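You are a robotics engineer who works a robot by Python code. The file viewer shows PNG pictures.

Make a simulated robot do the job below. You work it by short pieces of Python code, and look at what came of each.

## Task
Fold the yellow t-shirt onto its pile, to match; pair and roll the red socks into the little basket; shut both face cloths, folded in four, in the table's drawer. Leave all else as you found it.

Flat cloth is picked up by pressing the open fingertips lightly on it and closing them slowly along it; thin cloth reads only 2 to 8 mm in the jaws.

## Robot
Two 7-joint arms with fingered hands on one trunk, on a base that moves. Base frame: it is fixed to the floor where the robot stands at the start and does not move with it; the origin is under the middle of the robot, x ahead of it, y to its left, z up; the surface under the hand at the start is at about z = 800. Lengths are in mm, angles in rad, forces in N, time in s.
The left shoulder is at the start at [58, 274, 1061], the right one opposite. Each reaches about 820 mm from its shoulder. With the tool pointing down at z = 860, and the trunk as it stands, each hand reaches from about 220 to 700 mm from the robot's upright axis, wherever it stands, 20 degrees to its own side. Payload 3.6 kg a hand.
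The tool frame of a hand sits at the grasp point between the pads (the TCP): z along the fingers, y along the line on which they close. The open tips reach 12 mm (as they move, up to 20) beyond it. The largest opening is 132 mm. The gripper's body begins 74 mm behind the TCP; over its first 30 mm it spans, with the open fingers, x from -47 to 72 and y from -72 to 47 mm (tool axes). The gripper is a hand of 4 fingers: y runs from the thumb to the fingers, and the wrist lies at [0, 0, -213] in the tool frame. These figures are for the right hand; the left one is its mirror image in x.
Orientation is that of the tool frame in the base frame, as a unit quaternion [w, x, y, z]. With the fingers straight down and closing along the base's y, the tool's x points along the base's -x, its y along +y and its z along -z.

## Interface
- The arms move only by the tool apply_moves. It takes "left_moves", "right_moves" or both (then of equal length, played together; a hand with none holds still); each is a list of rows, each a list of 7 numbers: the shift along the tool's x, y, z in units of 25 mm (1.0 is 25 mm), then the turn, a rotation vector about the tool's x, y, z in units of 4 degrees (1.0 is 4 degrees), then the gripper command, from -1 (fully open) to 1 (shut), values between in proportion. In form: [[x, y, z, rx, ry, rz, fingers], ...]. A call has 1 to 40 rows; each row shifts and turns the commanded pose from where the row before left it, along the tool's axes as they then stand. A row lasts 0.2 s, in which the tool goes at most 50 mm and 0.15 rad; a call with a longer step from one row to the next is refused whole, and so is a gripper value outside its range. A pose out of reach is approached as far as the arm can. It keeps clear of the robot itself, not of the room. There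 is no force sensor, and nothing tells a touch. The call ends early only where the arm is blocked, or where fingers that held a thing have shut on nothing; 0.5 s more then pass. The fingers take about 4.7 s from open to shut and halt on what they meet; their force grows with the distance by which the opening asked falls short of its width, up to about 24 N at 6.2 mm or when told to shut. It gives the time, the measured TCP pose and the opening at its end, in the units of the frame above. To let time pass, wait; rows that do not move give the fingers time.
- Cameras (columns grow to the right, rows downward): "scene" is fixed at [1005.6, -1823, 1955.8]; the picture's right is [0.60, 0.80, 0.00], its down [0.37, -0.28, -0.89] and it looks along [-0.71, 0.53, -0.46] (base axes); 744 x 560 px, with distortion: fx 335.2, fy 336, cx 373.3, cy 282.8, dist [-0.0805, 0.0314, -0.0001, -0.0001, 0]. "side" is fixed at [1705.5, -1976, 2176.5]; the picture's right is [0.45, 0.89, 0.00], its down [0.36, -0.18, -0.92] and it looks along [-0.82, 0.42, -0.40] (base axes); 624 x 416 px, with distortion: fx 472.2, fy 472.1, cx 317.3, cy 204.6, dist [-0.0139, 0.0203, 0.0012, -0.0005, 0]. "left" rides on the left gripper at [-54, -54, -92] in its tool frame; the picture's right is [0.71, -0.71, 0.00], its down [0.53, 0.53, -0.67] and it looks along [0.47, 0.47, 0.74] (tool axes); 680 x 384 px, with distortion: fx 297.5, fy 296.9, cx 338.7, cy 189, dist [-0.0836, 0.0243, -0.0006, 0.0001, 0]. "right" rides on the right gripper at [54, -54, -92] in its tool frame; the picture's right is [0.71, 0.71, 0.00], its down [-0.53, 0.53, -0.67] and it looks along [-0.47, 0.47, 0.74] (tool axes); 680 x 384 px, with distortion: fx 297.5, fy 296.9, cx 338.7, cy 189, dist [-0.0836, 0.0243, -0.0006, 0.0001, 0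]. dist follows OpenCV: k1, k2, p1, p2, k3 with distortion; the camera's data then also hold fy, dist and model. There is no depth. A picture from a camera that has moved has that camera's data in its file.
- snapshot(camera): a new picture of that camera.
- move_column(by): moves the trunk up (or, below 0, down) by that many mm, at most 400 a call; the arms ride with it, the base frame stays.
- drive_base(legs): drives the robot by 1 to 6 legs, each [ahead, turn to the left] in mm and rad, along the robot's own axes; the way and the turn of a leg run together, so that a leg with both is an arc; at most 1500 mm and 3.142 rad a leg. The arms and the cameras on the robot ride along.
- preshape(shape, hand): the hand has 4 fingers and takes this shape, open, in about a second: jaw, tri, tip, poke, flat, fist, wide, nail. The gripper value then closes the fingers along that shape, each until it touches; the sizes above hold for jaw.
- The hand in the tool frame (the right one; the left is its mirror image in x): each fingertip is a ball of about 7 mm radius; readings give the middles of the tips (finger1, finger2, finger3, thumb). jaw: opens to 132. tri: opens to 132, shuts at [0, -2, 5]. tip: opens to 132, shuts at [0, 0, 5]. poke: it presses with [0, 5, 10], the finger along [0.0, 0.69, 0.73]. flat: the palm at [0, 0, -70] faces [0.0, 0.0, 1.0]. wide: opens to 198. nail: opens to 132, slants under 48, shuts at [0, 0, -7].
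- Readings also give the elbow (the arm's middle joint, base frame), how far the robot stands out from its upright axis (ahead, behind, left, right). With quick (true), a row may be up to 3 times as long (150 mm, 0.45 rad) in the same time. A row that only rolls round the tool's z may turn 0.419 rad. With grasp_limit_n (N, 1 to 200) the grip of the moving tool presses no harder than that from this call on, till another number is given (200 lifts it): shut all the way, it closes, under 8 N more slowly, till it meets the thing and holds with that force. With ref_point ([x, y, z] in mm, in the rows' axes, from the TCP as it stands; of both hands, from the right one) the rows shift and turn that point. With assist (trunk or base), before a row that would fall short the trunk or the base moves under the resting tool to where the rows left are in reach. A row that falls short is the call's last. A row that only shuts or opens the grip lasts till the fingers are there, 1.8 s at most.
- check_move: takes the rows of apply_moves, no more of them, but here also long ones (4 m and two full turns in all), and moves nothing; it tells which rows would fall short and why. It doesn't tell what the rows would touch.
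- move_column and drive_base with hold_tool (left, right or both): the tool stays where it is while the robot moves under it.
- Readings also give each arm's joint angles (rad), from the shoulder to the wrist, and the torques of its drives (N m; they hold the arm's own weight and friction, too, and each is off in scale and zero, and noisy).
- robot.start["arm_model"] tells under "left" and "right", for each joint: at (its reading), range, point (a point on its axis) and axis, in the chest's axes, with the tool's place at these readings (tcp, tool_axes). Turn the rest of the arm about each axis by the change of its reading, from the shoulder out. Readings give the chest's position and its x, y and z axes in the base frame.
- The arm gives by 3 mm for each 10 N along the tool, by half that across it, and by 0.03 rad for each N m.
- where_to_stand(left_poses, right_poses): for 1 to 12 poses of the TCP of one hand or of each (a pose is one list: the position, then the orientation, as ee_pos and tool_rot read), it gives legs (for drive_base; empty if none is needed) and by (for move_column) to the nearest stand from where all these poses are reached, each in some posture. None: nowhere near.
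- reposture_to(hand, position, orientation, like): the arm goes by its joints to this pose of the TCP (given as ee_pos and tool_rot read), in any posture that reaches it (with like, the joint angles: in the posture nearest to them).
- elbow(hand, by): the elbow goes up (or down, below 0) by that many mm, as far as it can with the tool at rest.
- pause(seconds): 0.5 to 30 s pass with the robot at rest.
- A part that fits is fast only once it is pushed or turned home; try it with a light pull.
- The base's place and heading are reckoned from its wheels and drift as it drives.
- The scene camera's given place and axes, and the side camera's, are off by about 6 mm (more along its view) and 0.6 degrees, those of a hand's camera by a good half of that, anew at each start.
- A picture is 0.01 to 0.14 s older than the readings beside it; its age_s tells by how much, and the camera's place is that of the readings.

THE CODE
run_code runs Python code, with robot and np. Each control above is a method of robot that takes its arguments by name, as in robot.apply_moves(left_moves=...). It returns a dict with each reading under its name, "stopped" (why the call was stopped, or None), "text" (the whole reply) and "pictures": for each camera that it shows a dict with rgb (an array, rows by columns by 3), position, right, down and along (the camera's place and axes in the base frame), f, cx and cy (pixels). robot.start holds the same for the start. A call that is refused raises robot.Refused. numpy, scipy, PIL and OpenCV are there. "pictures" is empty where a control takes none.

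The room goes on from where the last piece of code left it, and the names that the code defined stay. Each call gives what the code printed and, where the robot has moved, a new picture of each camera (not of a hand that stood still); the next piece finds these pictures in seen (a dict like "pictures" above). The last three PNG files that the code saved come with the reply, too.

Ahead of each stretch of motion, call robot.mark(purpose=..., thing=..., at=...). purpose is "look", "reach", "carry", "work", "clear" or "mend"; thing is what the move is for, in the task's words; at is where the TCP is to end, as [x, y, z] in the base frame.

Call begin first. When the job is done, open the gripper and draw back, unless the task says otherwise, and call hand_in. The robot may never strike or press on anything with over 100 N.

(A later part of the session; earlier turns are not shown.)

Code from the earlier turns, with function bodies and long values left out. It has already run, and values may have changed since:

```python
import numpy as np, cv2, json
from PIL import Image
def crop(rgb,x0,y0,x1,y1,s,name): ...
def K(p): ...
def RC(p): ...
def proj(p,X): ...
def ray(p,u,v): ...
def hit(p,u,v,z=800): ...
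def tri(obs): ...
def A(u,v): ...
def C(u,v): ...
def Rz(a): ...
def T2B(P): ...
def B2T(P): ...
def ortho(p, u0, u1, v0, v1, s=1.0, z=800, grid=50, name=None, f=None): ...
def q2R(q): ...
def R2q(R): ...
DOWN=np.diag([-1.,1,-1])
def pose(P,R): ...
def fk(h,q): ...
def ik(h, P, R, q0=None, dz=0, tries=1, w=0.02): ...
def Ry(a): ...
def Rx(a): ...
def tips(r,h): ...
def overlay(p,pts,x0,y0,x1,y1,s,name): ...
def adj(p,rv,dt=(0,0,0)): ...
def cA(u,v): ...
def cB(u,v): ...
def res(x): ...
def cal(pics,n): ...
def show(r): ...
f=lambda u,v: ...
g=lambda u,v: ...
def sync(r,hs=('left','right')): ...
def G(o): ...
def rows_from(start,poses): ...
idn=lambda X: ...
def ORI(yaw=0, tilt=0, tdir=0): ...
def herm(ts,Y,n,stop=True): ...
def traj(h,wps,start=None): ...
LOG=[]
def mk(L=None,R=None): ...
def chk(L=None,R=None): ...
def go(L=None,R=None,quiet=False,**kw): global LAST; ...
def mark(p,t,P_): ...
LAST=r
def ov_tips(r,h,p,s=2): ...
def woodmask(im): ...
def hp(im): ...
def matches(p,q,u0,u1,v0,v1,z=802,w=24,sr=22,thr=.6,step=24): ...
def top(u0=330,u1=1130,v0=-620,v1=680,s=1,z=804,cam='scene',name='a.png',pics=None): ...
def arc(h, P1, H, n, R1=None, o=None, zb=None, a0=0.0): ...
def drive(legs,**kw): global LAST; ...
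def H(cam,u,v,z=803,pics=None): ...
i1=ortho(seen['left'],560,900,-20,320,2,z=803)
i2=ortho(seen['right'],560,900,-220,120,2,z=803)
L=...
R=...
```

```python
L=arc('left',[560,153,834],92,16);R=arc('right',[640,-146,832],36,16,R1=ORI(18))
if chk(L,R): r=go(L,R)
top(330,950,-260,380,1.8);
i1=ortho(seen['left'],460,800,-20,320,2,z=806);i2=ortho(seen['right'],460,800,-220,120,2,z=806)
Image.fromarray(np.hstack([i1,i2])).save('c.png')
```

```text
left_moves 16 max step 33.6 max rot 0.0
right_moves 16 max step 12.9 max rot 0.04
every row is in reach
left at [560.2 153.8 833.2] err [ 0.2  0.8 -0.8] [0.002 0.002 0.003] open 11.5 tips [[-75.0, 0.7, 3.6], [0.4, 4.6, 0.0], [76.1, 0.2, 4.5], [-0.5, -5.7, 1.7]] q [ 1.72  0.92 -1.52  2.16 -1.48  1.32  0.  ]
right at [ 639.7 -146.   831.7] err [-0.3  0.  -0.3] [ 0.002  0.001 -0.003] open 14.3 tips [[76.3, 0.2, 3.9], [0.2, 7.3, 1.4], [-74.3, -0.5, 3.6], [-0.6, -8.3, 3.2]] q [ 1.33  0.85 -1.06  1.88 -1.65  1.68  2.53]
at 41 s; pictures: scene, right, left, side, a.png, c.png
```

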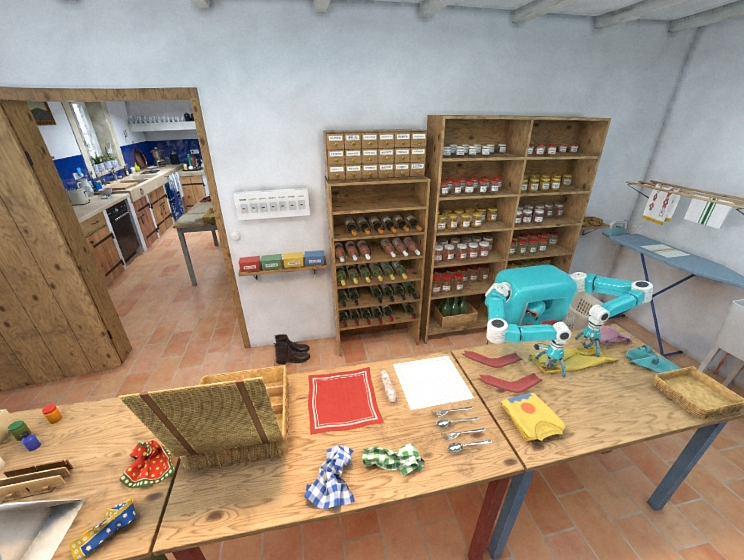

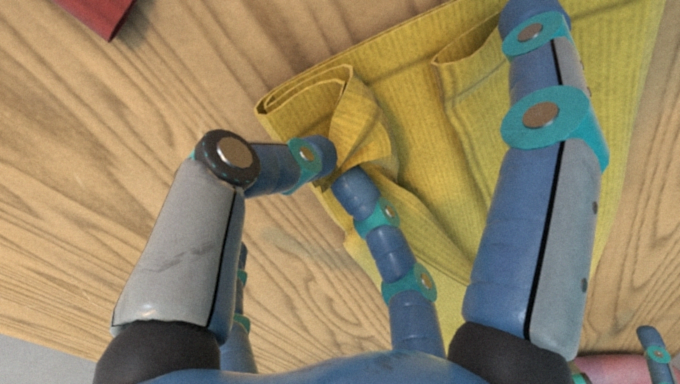

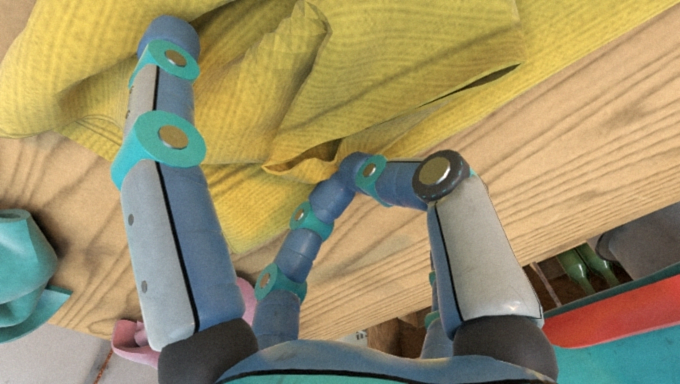

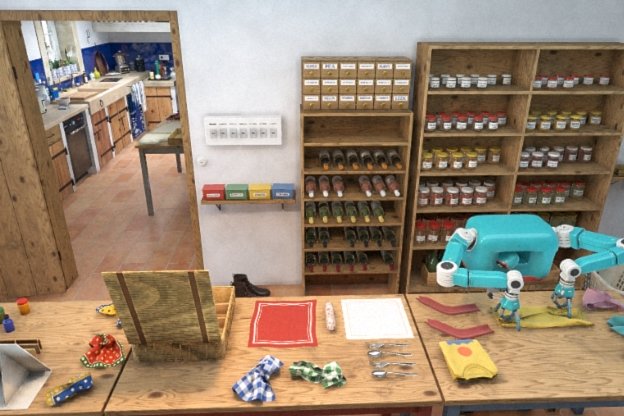

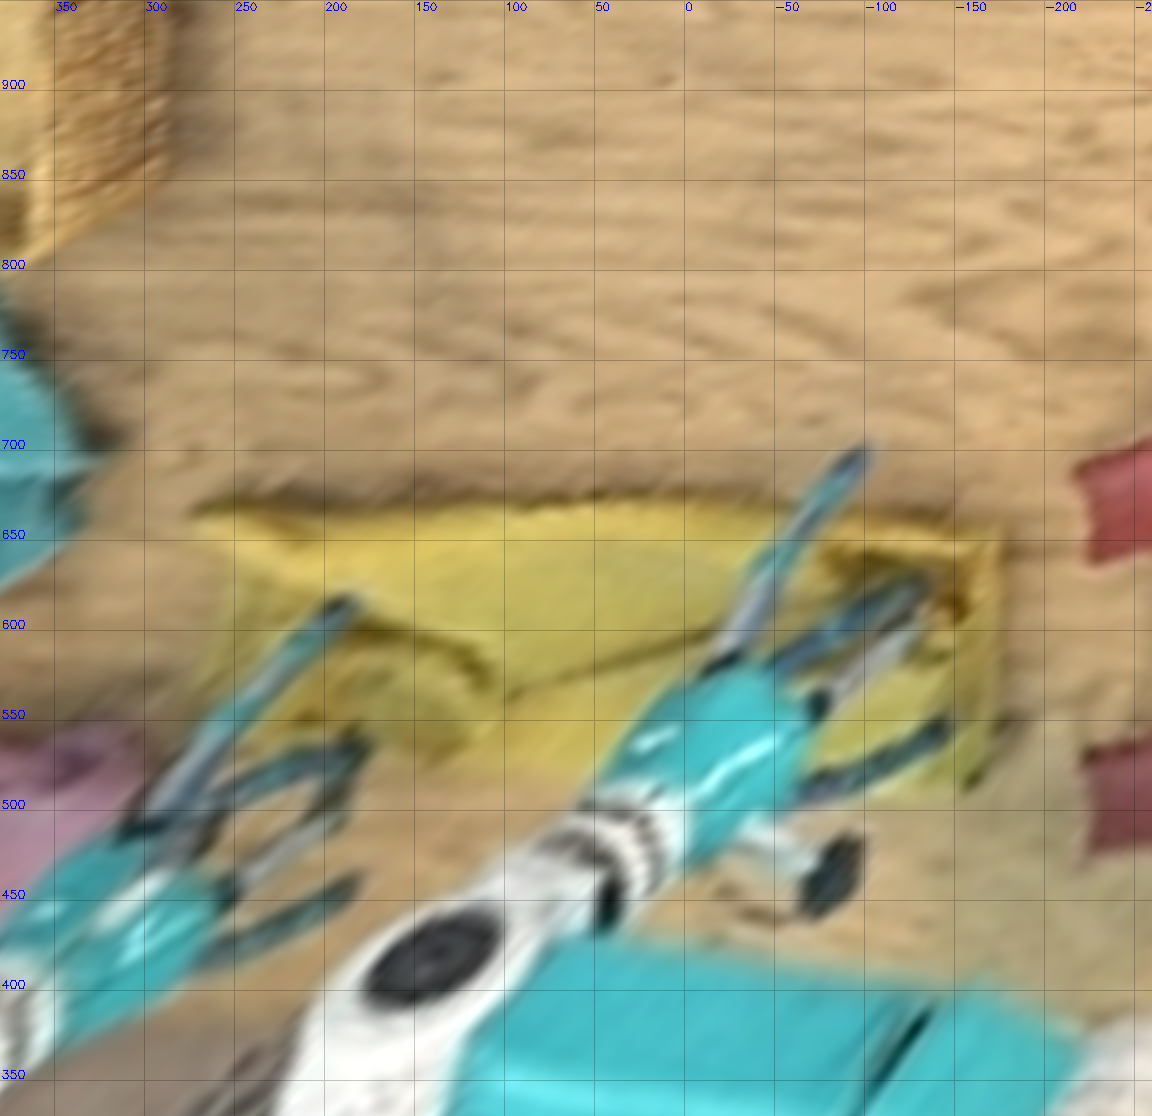

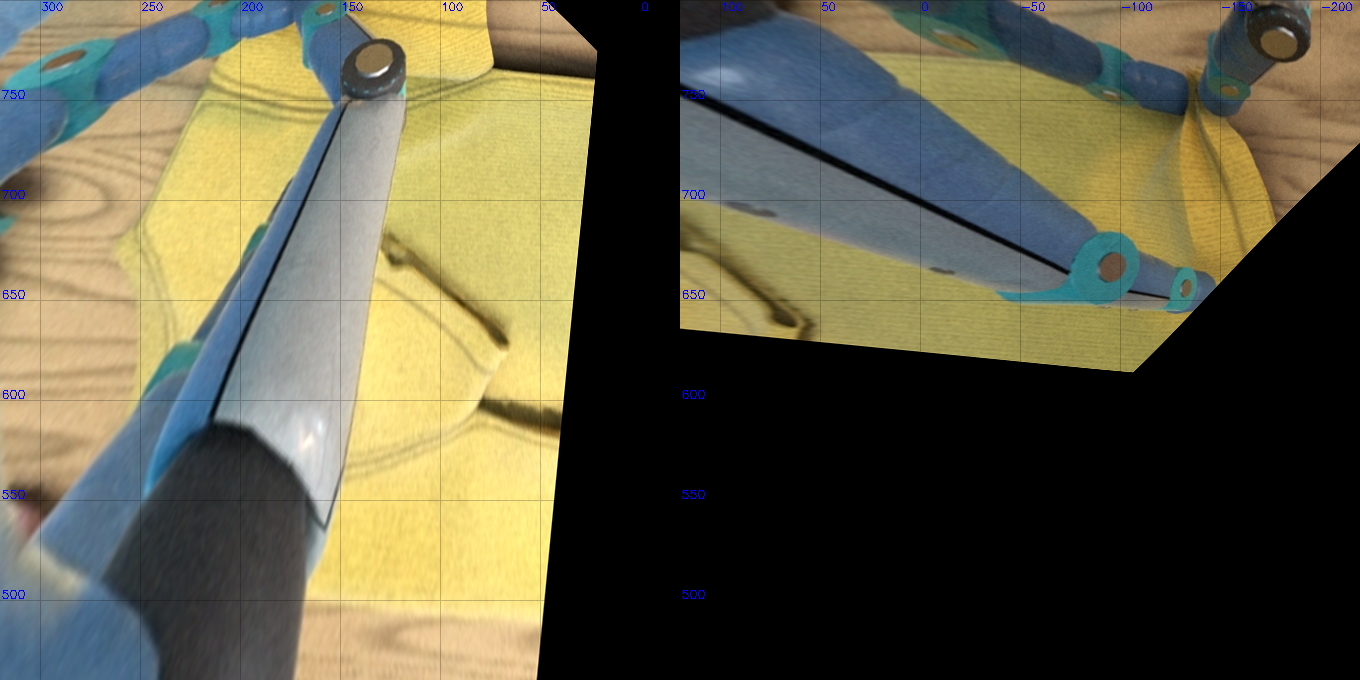

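```python
S6=dict(seen)
i1=ortho(seen['left'],460,800,-20,320,2,z=806);i2=ortho(seen['right'],460,800,-220,120,2,z=806)
Image.fromarray(np.hstack([i1,i2])).save('c.png')
crop(seen['left']['rgb'],0,0,680,300,2,'a.png');ortho(cal(seen,'side'),400,780,-260,380,2,z=806,name='b.png');
```

```text
at 41 s; pictures: c.png, a.png, b.png
```

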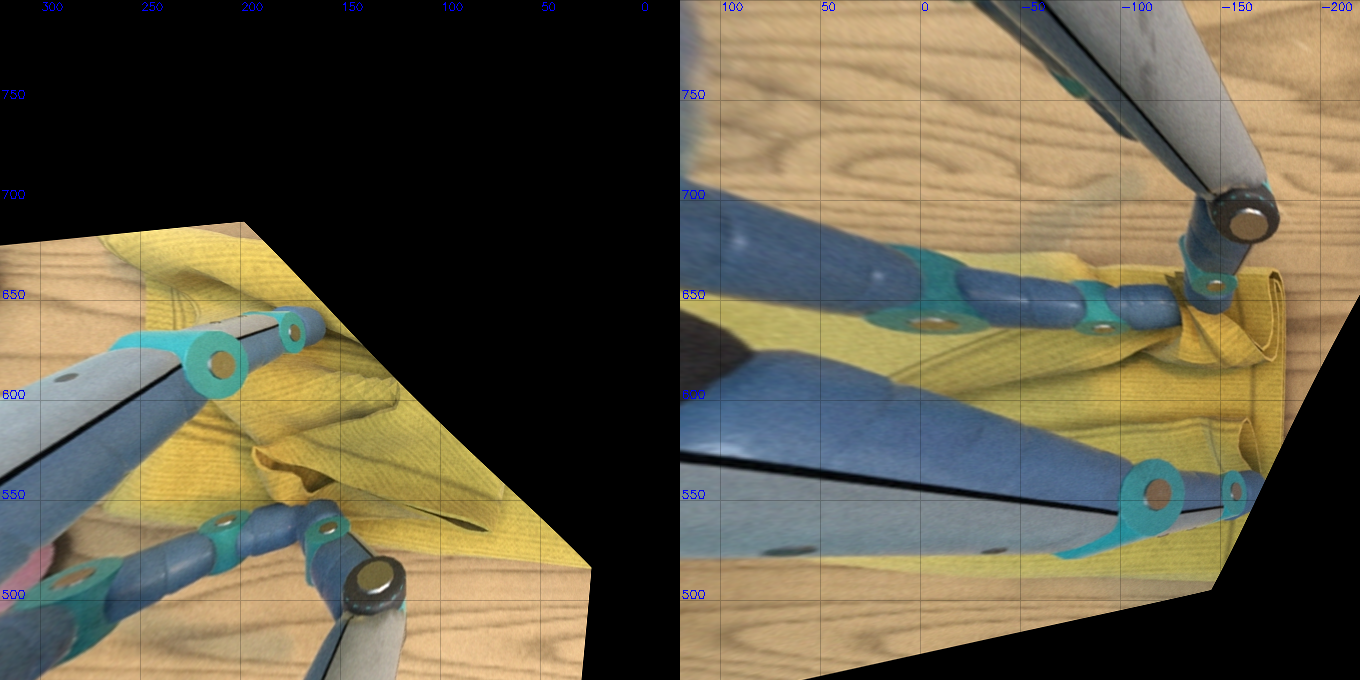

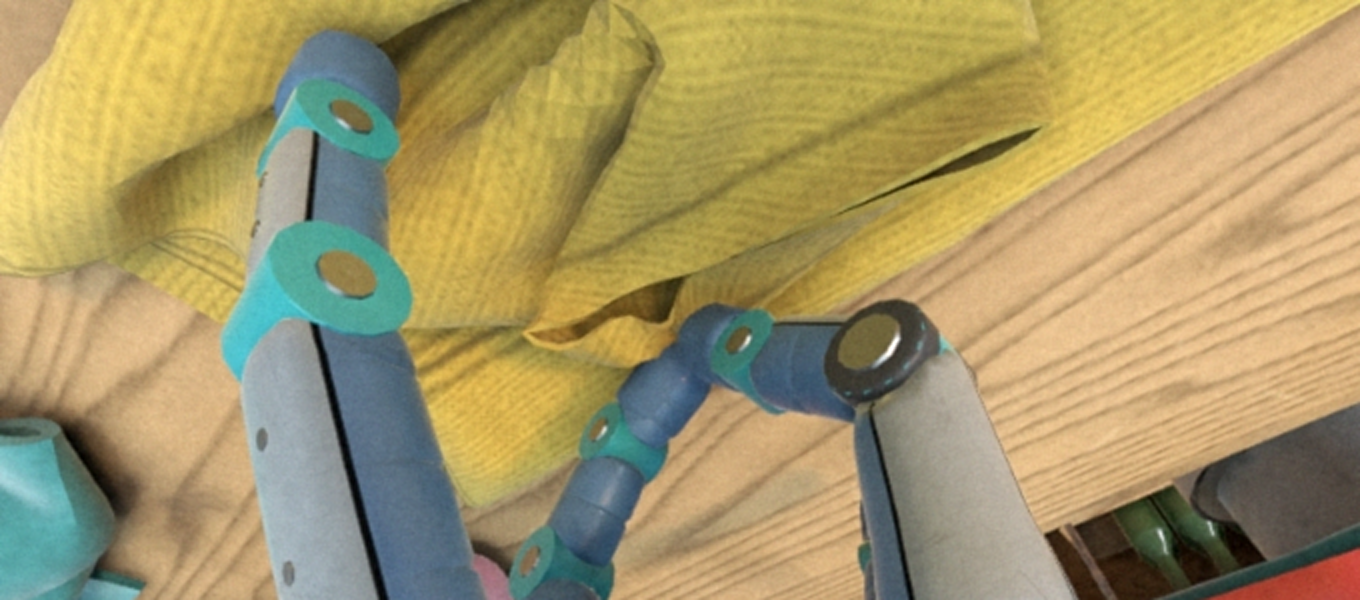

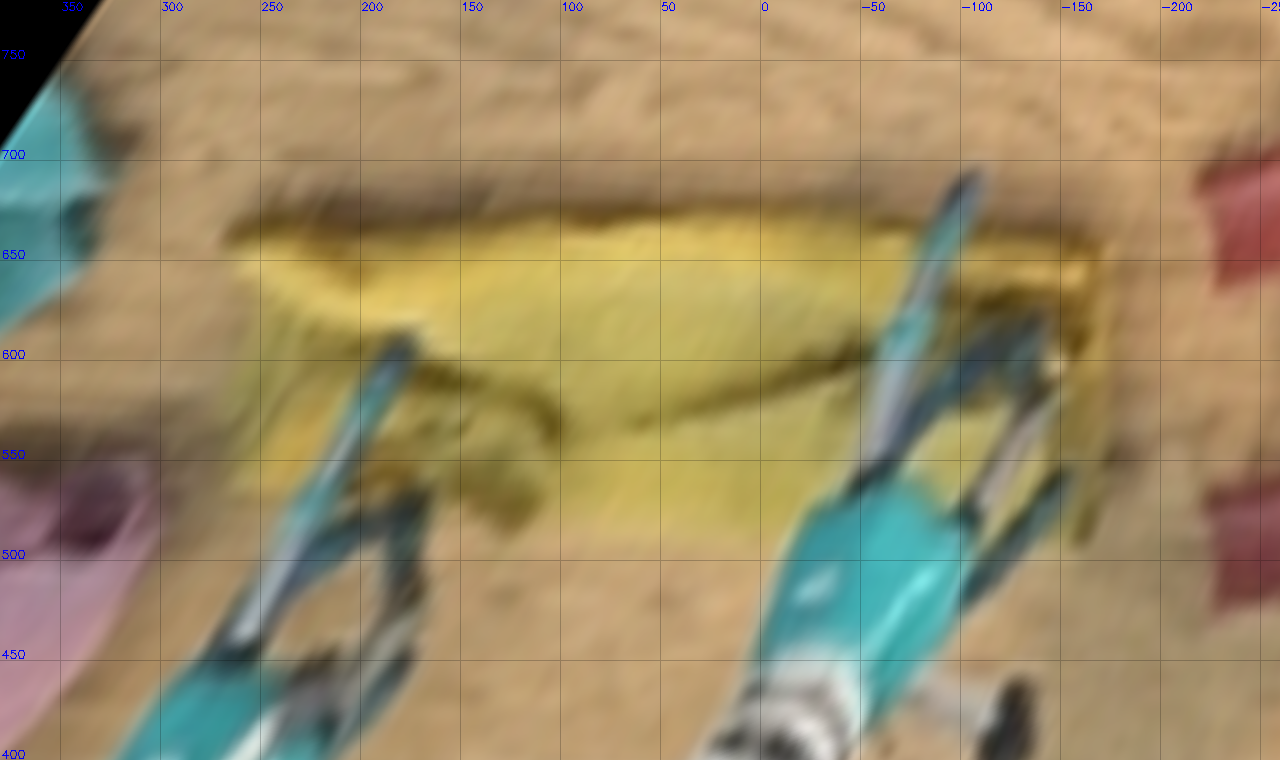

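```python
mark('mend','yellow t-shirt',[838,148,868])
L=traj('left',[(5,[620,151,905]),(9,[735,149,935]),(15,[838,148,868])])
R=traj('right',[(5,[655,-147,858]),(9,[690,-147,864]),(15,[738,-148,840],DOWN)])
if chk(L,R): r=go(L,R)
def hands(l=(460,800,-20,320),rr=(460,800,-220,120),z=806,s=2,name='c.png'):
    P_={c:robot.snapshot(camera=c)['pictures'][c] for c in ('left','right')}
    i1=ortho(P_['left'],*l,s,z=z);i2=ortho(P_['right'],*rr,s,z=z);Image.fromarray(np.hstack([i1,i2])).save(name);return P_
top(400,900,-260,380,1.8);
```

```text
left_moves 15 max step 33.6 max rot 0.0
right_moves 15 max step 11.9 max rot 0.076
every row is in reach
left at [838.5 148.7 867.7] err [ 0.5  0.7 -0.3] [ 0.    -0.002  0.005] open 11.5 tips [[-75.0, 0.7, 3.6], [-0.3, 3.6, -0.3], [76.1, 0.2, 4.5], [-0.5, -5.7, 1.7]] q [ 1.75  0.31 -1.48  0.43 -1.35  1.57 -1.11]
right at [ 737.4 -148.   839.4] err [-0.6  0.  -0.6] [-0.002 -0.002  0.005] open 14.3 tips [[75.6, -0.7, 4.1], [0.2, 7.3, 1.4], [-74.3, -0.5, 3.6], [-0.6, -8.3, 3.2]] q [ 1.43  0.72 -1.08  1.42 -1.68  1.68  2.53]
at 45 s; pictures: scene, right, left, side, a.png
```

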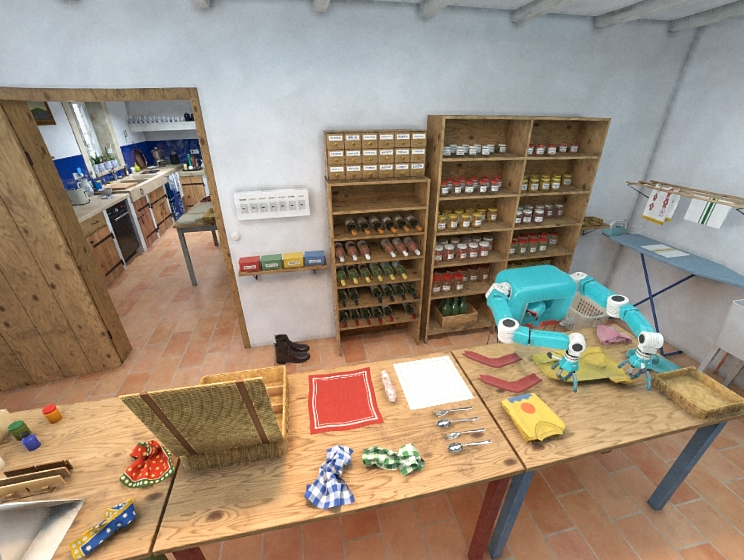

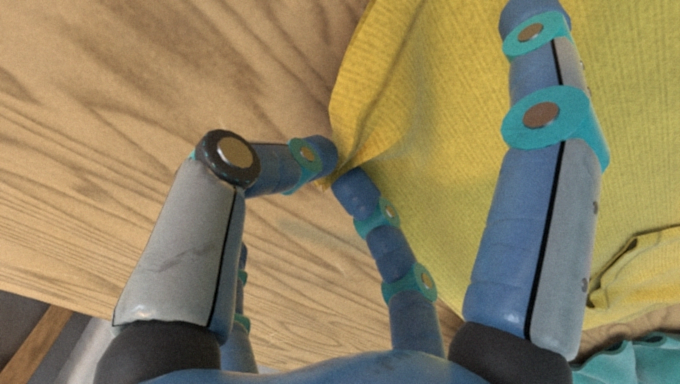

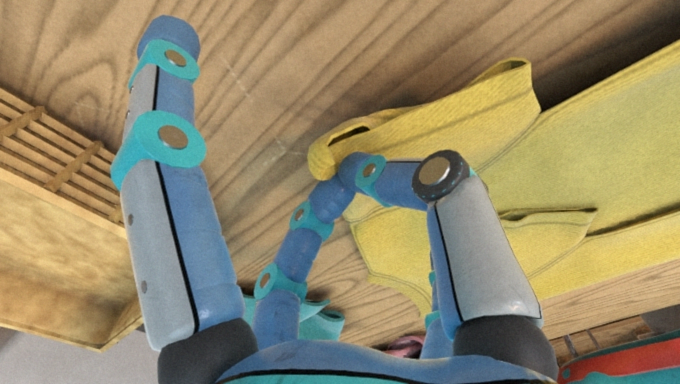

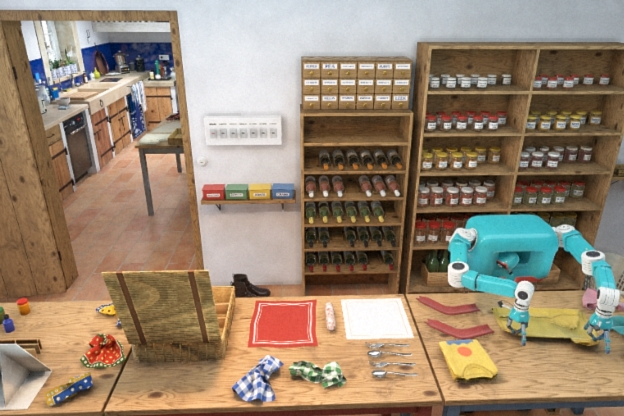

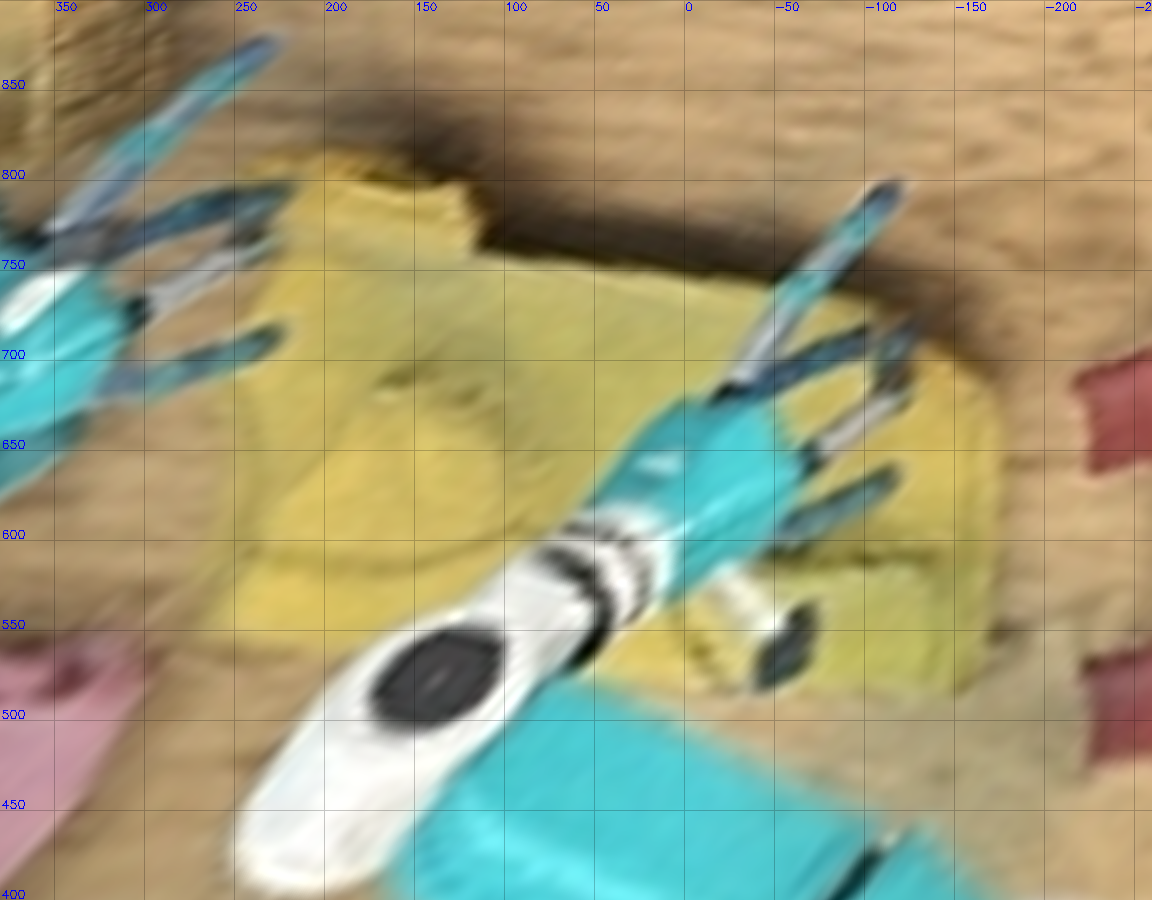

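```python
S7=dict(seen)
crop(seen['left']['rgb'],280,20,680,340,3.2,'a.png');crop(seen['side']['rgb'],480,290,624,365,9,'b.png');crop(seen['scene']['rgb'],520,330,670,410,9,'c.png')
print('near edge',H('left',545,306,808),H('left',678,256,808),'neck far',H('left',367,278,804))
```

```text
near edge [500.9 150.9 808. ] [508.7  23.9 808. ] neck far [690.3 257.1 804. ]
at 45 s; pictures: a.png, b.png, c.png
```

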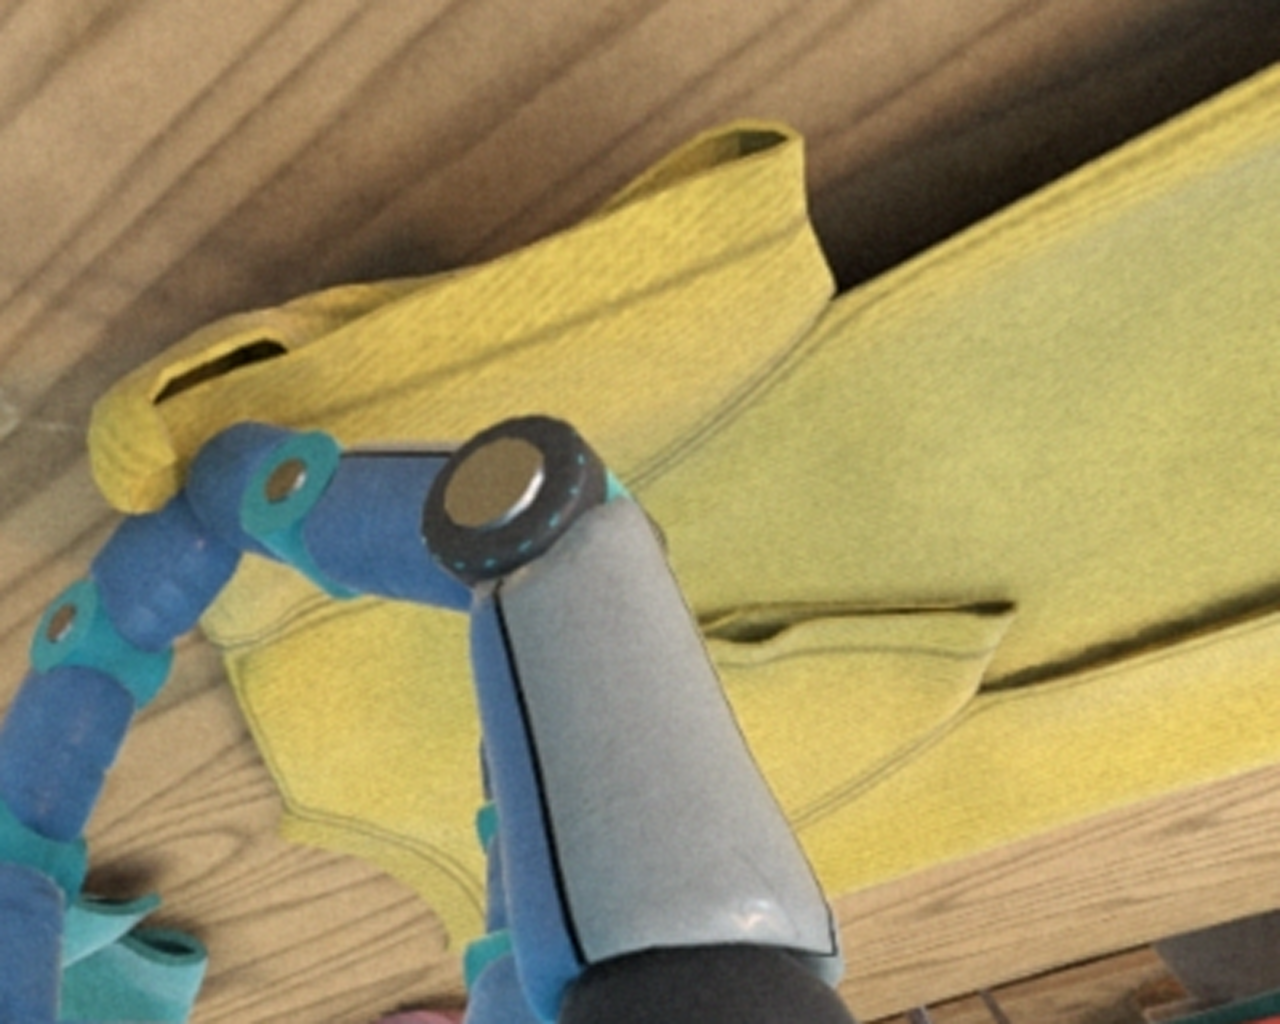

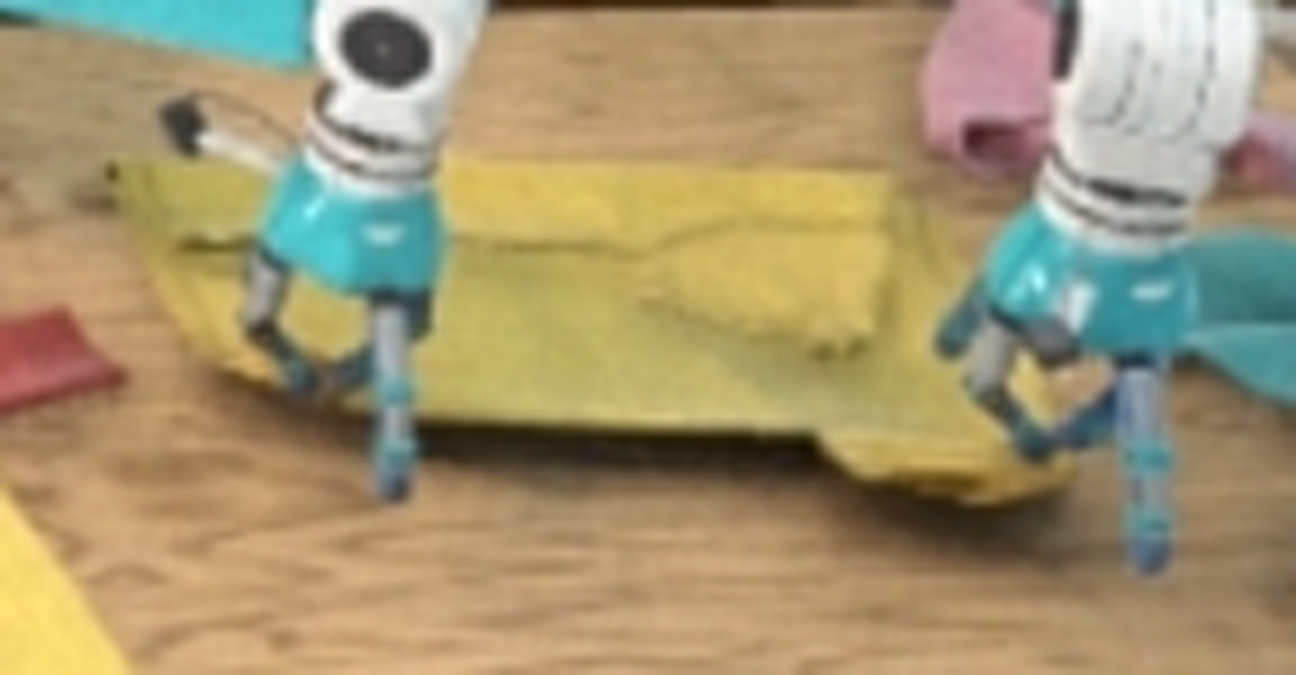

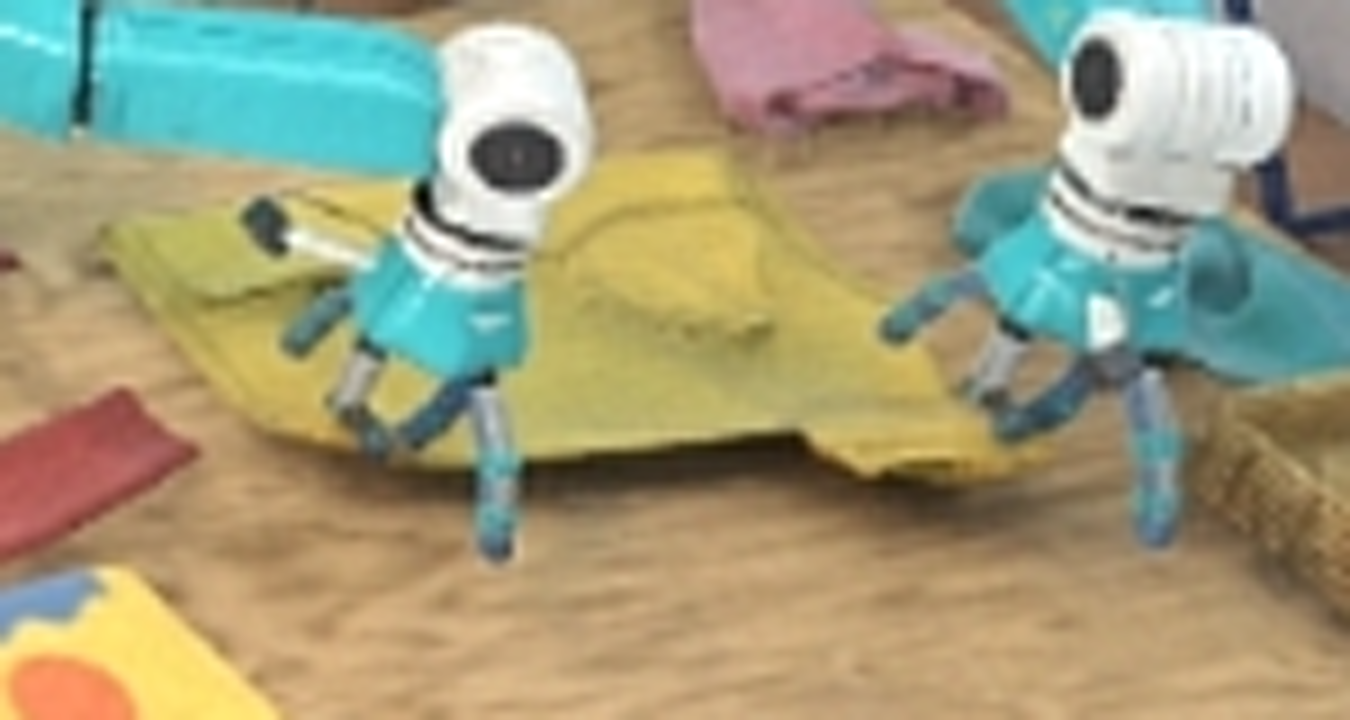

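```python
mark('work','yellow t-shirt',[630,155,855])
L=traj('left',[(4,[790,149,886],ORI(0,6)),(8,[710,152,888],ORI(0,16)),(13,[645,155,862],ORI(0,22))])
R=traj('right',[(4,[718,-148,854],ORI(3,5)),(8,[684,-147,858],ORI(8,12)),(13,[652,-146,848],ORI(12,16))])
if chk(L,R): r=go(L,R)
top(400,900,-260,380,1.8);P_=hands()
```

```text
left_moves 13 max step 21.8 max rot 0.049
right_moves 13 max step 9.3 max rot 0.042
every row is in reach
left at [645.2 155.6 861.7] err [ 0.2  0.6 -0.3] [0.004 0.002 0.004] open 7.6 tips [[-75.0, 0.7, 3.6], [0.2, 6.8, 2.8], [76.1, 0.2, 4.5], [-0.5, -5.7, 1.7]] q [ 1.82  0.94 -1.59  2.15 -1.81  1.28  0.08]
right at [ 653.1 -146.2  848.3] err [ 1.1 -0.2  0.3] [-0.001 -0.001  0.004] open 14.3 tips [[75.6, -0.7, 4.1], [0.2, 7.3, 1.4], [-74.3, -0.5, 3.6], [-0.6, -8.3, 3.2]] q [ 1.35  0.91 -1.07  2.07 -1.88  1.62  2.75]
at 49 s; pictures: scene, right, left, side, a.png, c.png
```

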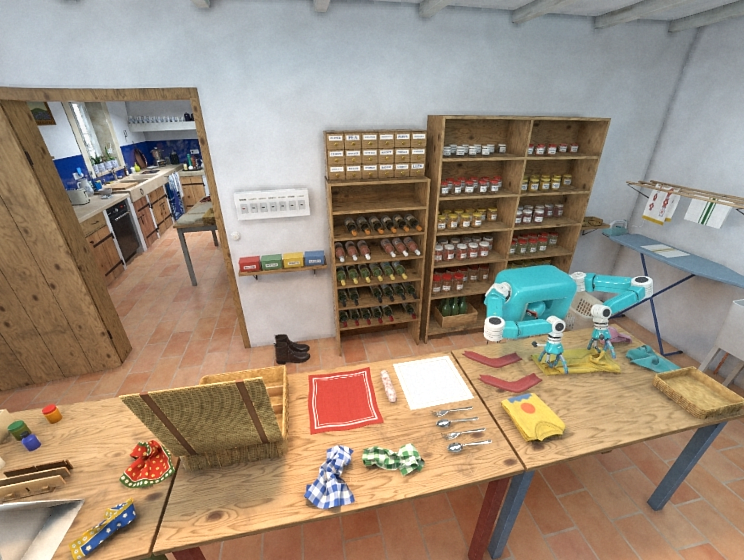

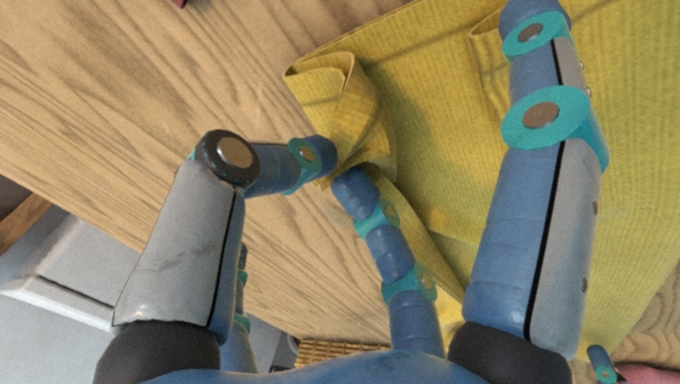

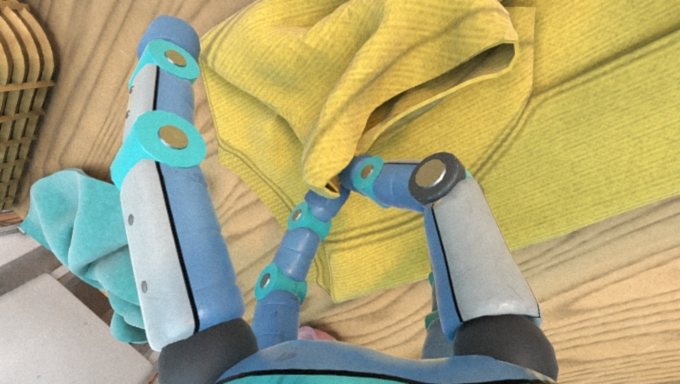

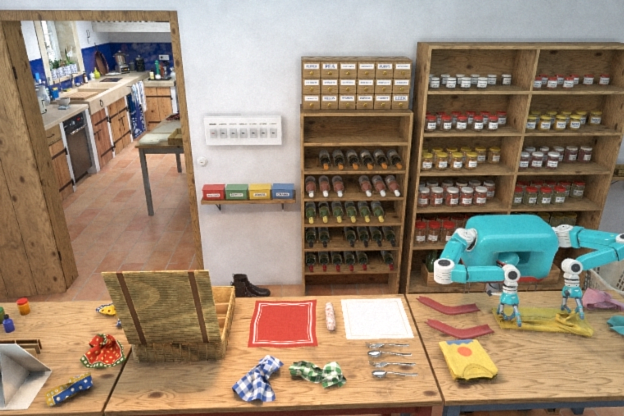

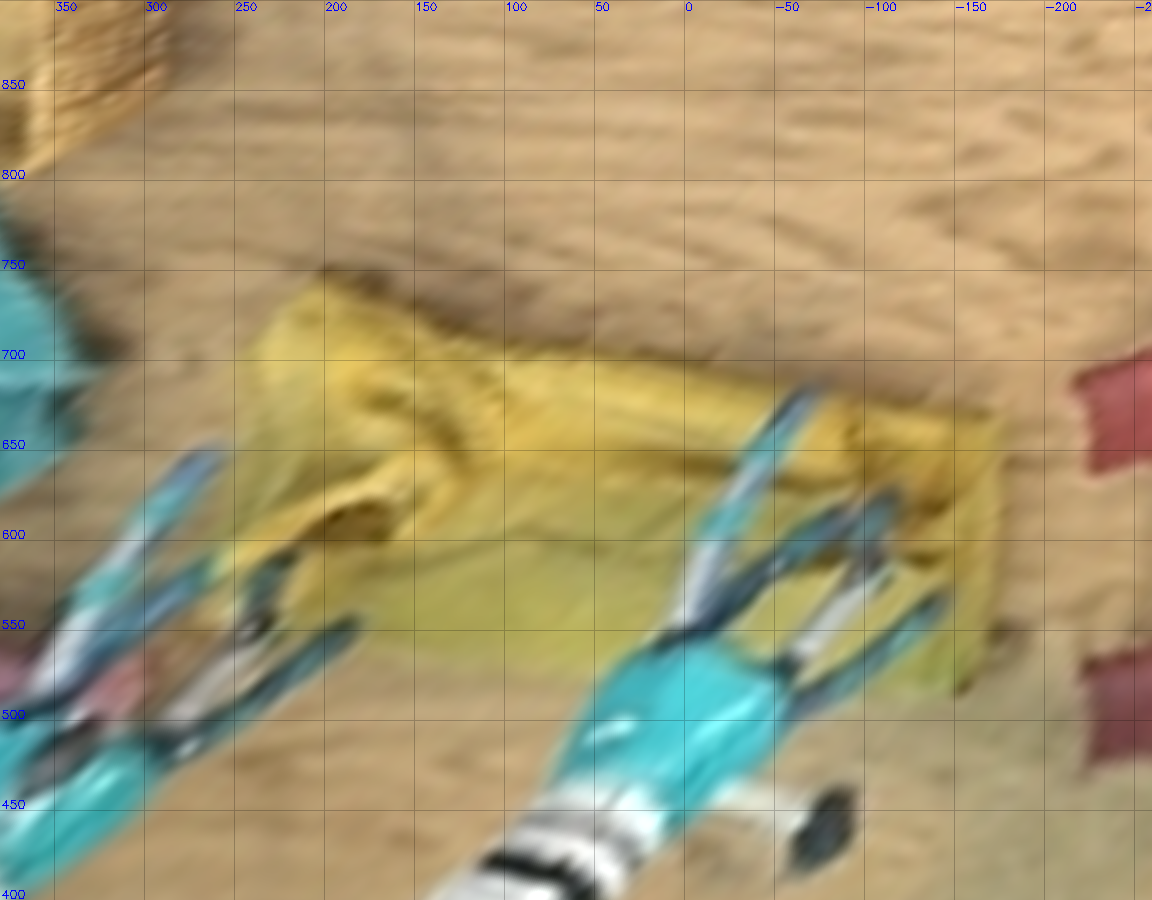

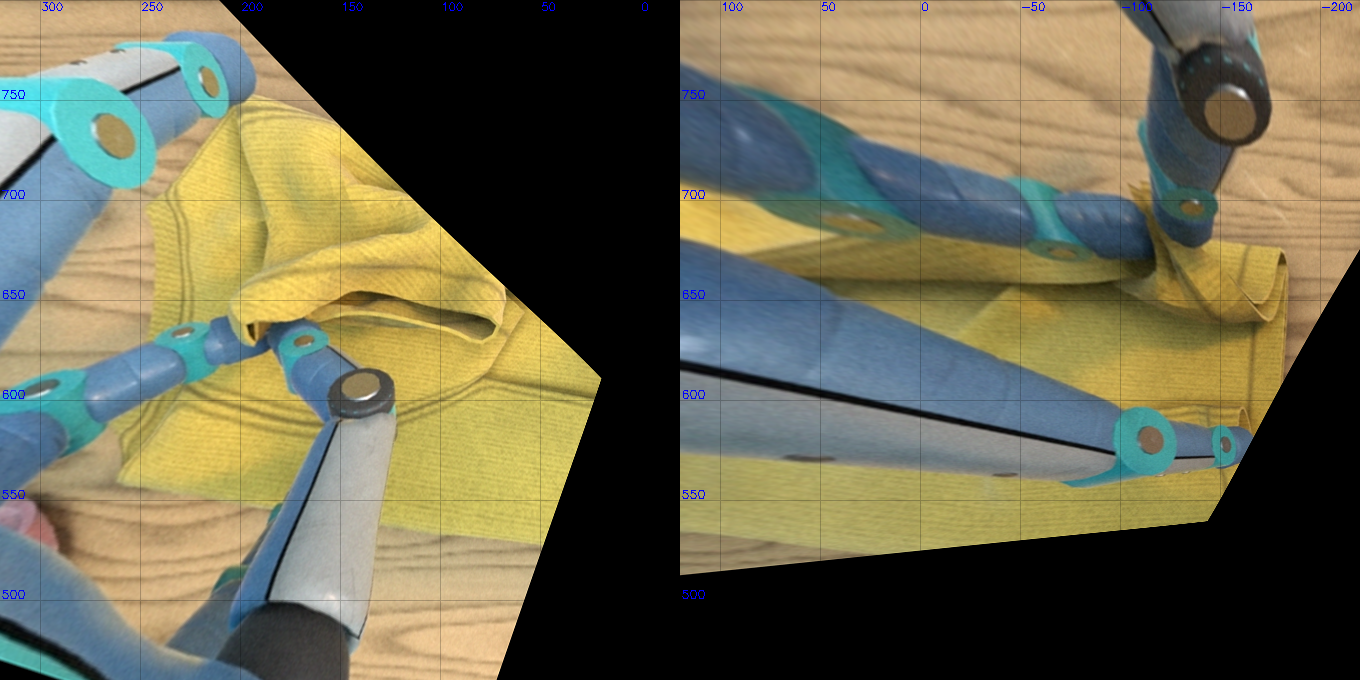

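```python
L=traj('left',[(8,[580,170,850],ORI(0,20))])
R=traj('right',[(8,[648,-149,838],ORI(12,14))])
if chk(L,R): r=go(L,R)
top(400,900,-260,380,1.8);P_=hands()
```

```text
left_moves 8 max step 12.4 max rot 0.006
right_moves 8 max step 2.1 max rot 0.006
every row is in reach
left at [580.5 170.9 849.7] err [ 0.5  0.9 -0.3] [ 0.    -0.004  0.002] open 7.6 tips [[-75.0, 0.7, 3.6], [0.2, 6.8, 2.8], [76.1, 0.2, 4.5], [-0.5, -5.7, 1.7]] q [ 1.81  1.   -1.6   2.38 -1.84  1.31  0.26]
right at [ 648.5 -148.9  838.2] err [0.5 0.1 0.2] [-0.001  0.001 -0.002] open 14.3 tips [[75.6, -0.7, 4.1], [0.2, 7.3, 1.4], [-74.3, -0.5, 3.6], [-0.6, -8.3, 3.2]] q [ 1.33  0.91 -1.08  2.06 -1.86  1.62  2.74]
at 51 s; pictures: scene, right, left, side, a.png, c.png
```

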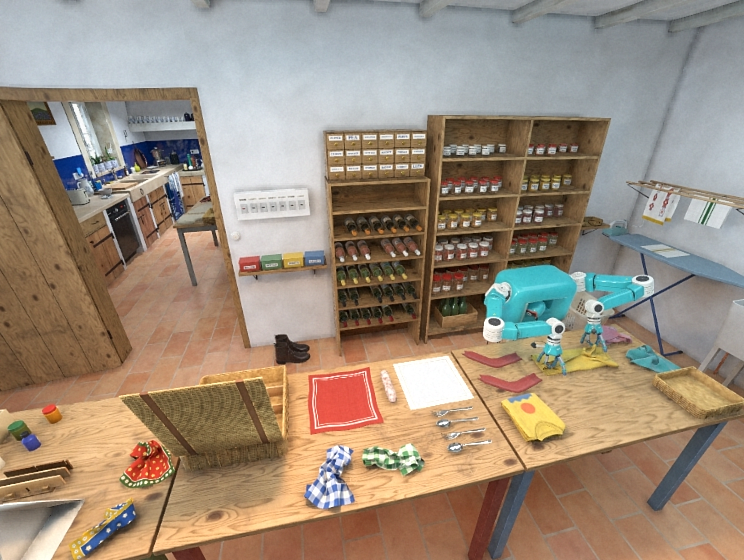

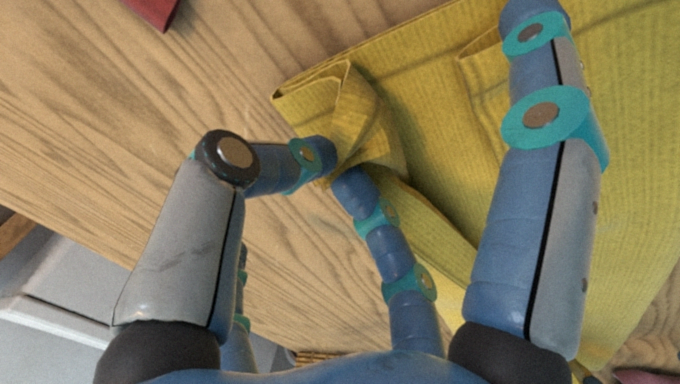

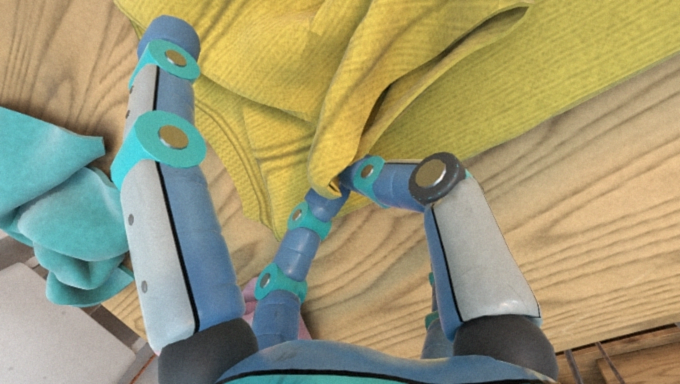

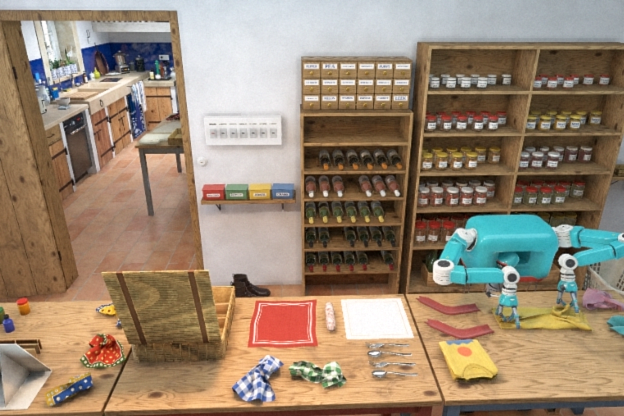

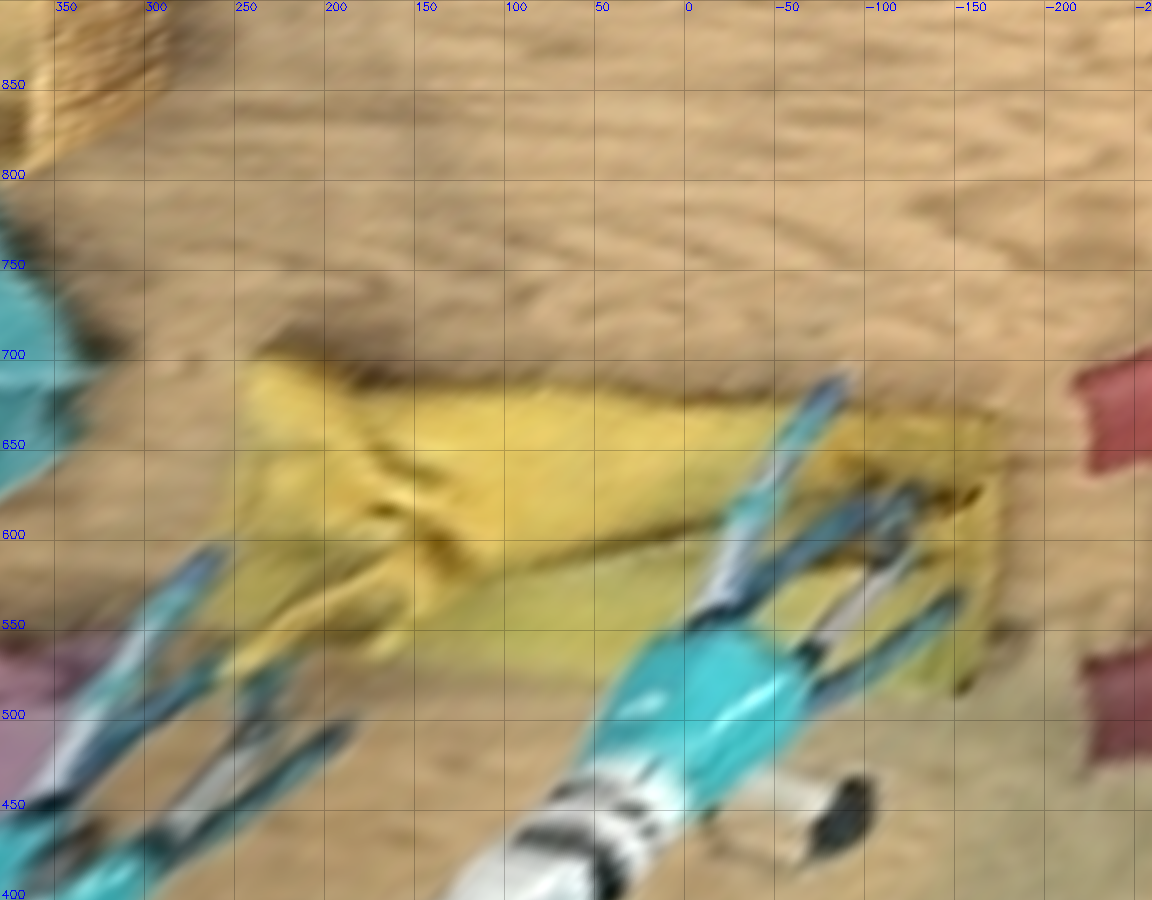

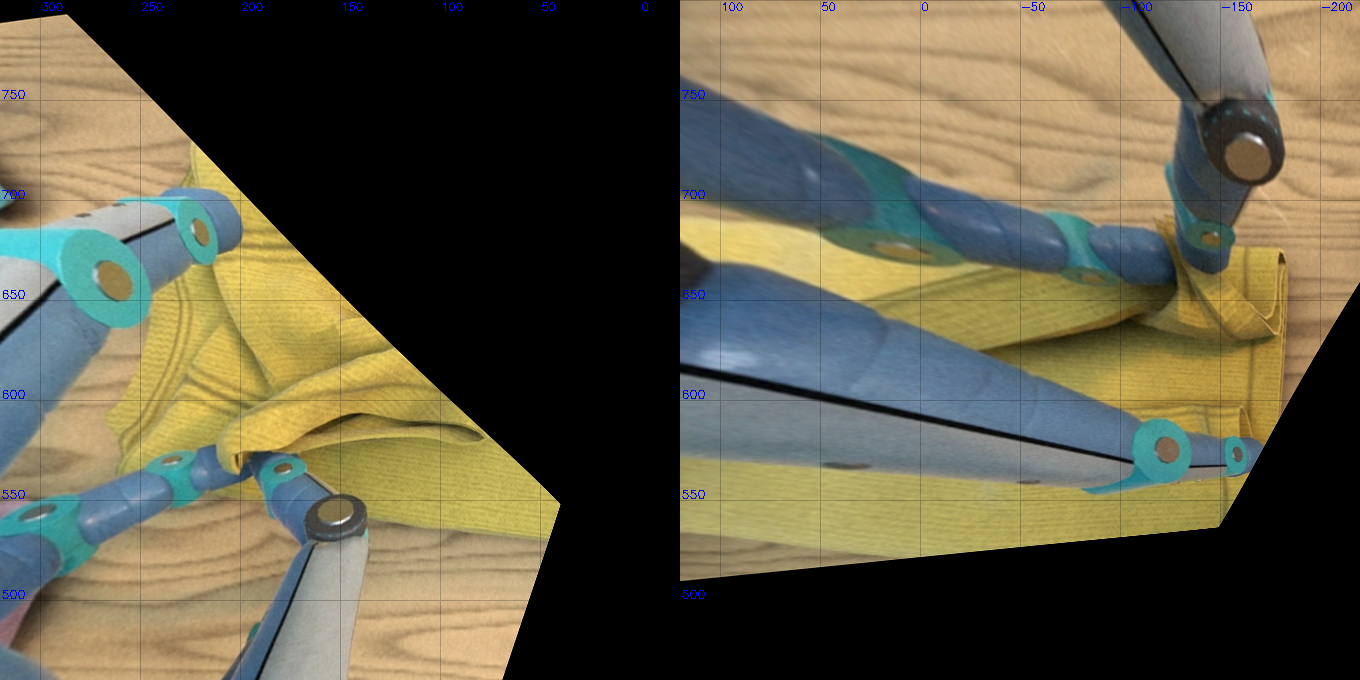

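```python
mark('clear','yellow t-shirt',[570,172,880])
L=traj('left',[(3,[577,171,842],ORI(0,16),14),(6,[562,172,846],None,30),(10,[570,172,885],ORI(0,4),30)])
R=traj('right',[(3,[644,-151,836],ORI(12,12),14),(6,[640,-153,842],None,28),(10,[655,-153,872],ORI(15,4),24)])
if chk(L,R): r=go(L,R)
top(400,900,-260,380,1.8);P_=hands()
```

```text
left_moves 10 max step 13.5 max rot 0.072
right_moves 10 max step 11.4 max rot 0.051
every row is in reach
left at [570.1 172.2 884.7] err [ 0.1  0.2 -0.3] [-0.004  0.002 -0.002] open 29.4 tips [[-95.3, 0.6, -8.0], [-0.1, 21.7, 4.6], [90.3, 0.4, -4.0], [-0.2, -21.6, 4.9]] q [ 1.84  1.04 -1.5   2.2  -1.4   1.34 -0.06]
right at [ 655.6 -152.6  871.6] err [ 0.6  0.4 -0.4] [ 0.004 -0.003  0.001] open 23.5 tips [[92.9, 0.2, -6.6], [1.0, 18.4, 5.5], [-91.7, 0.3, -4.5], [-0.4, -18.6, 5.3]] q [ 1.4   0.89 -1.02  1.88 -1.63  1.7   2.56]
at 54 s; pictures: scene, right, left, side, a.png, c.png
```

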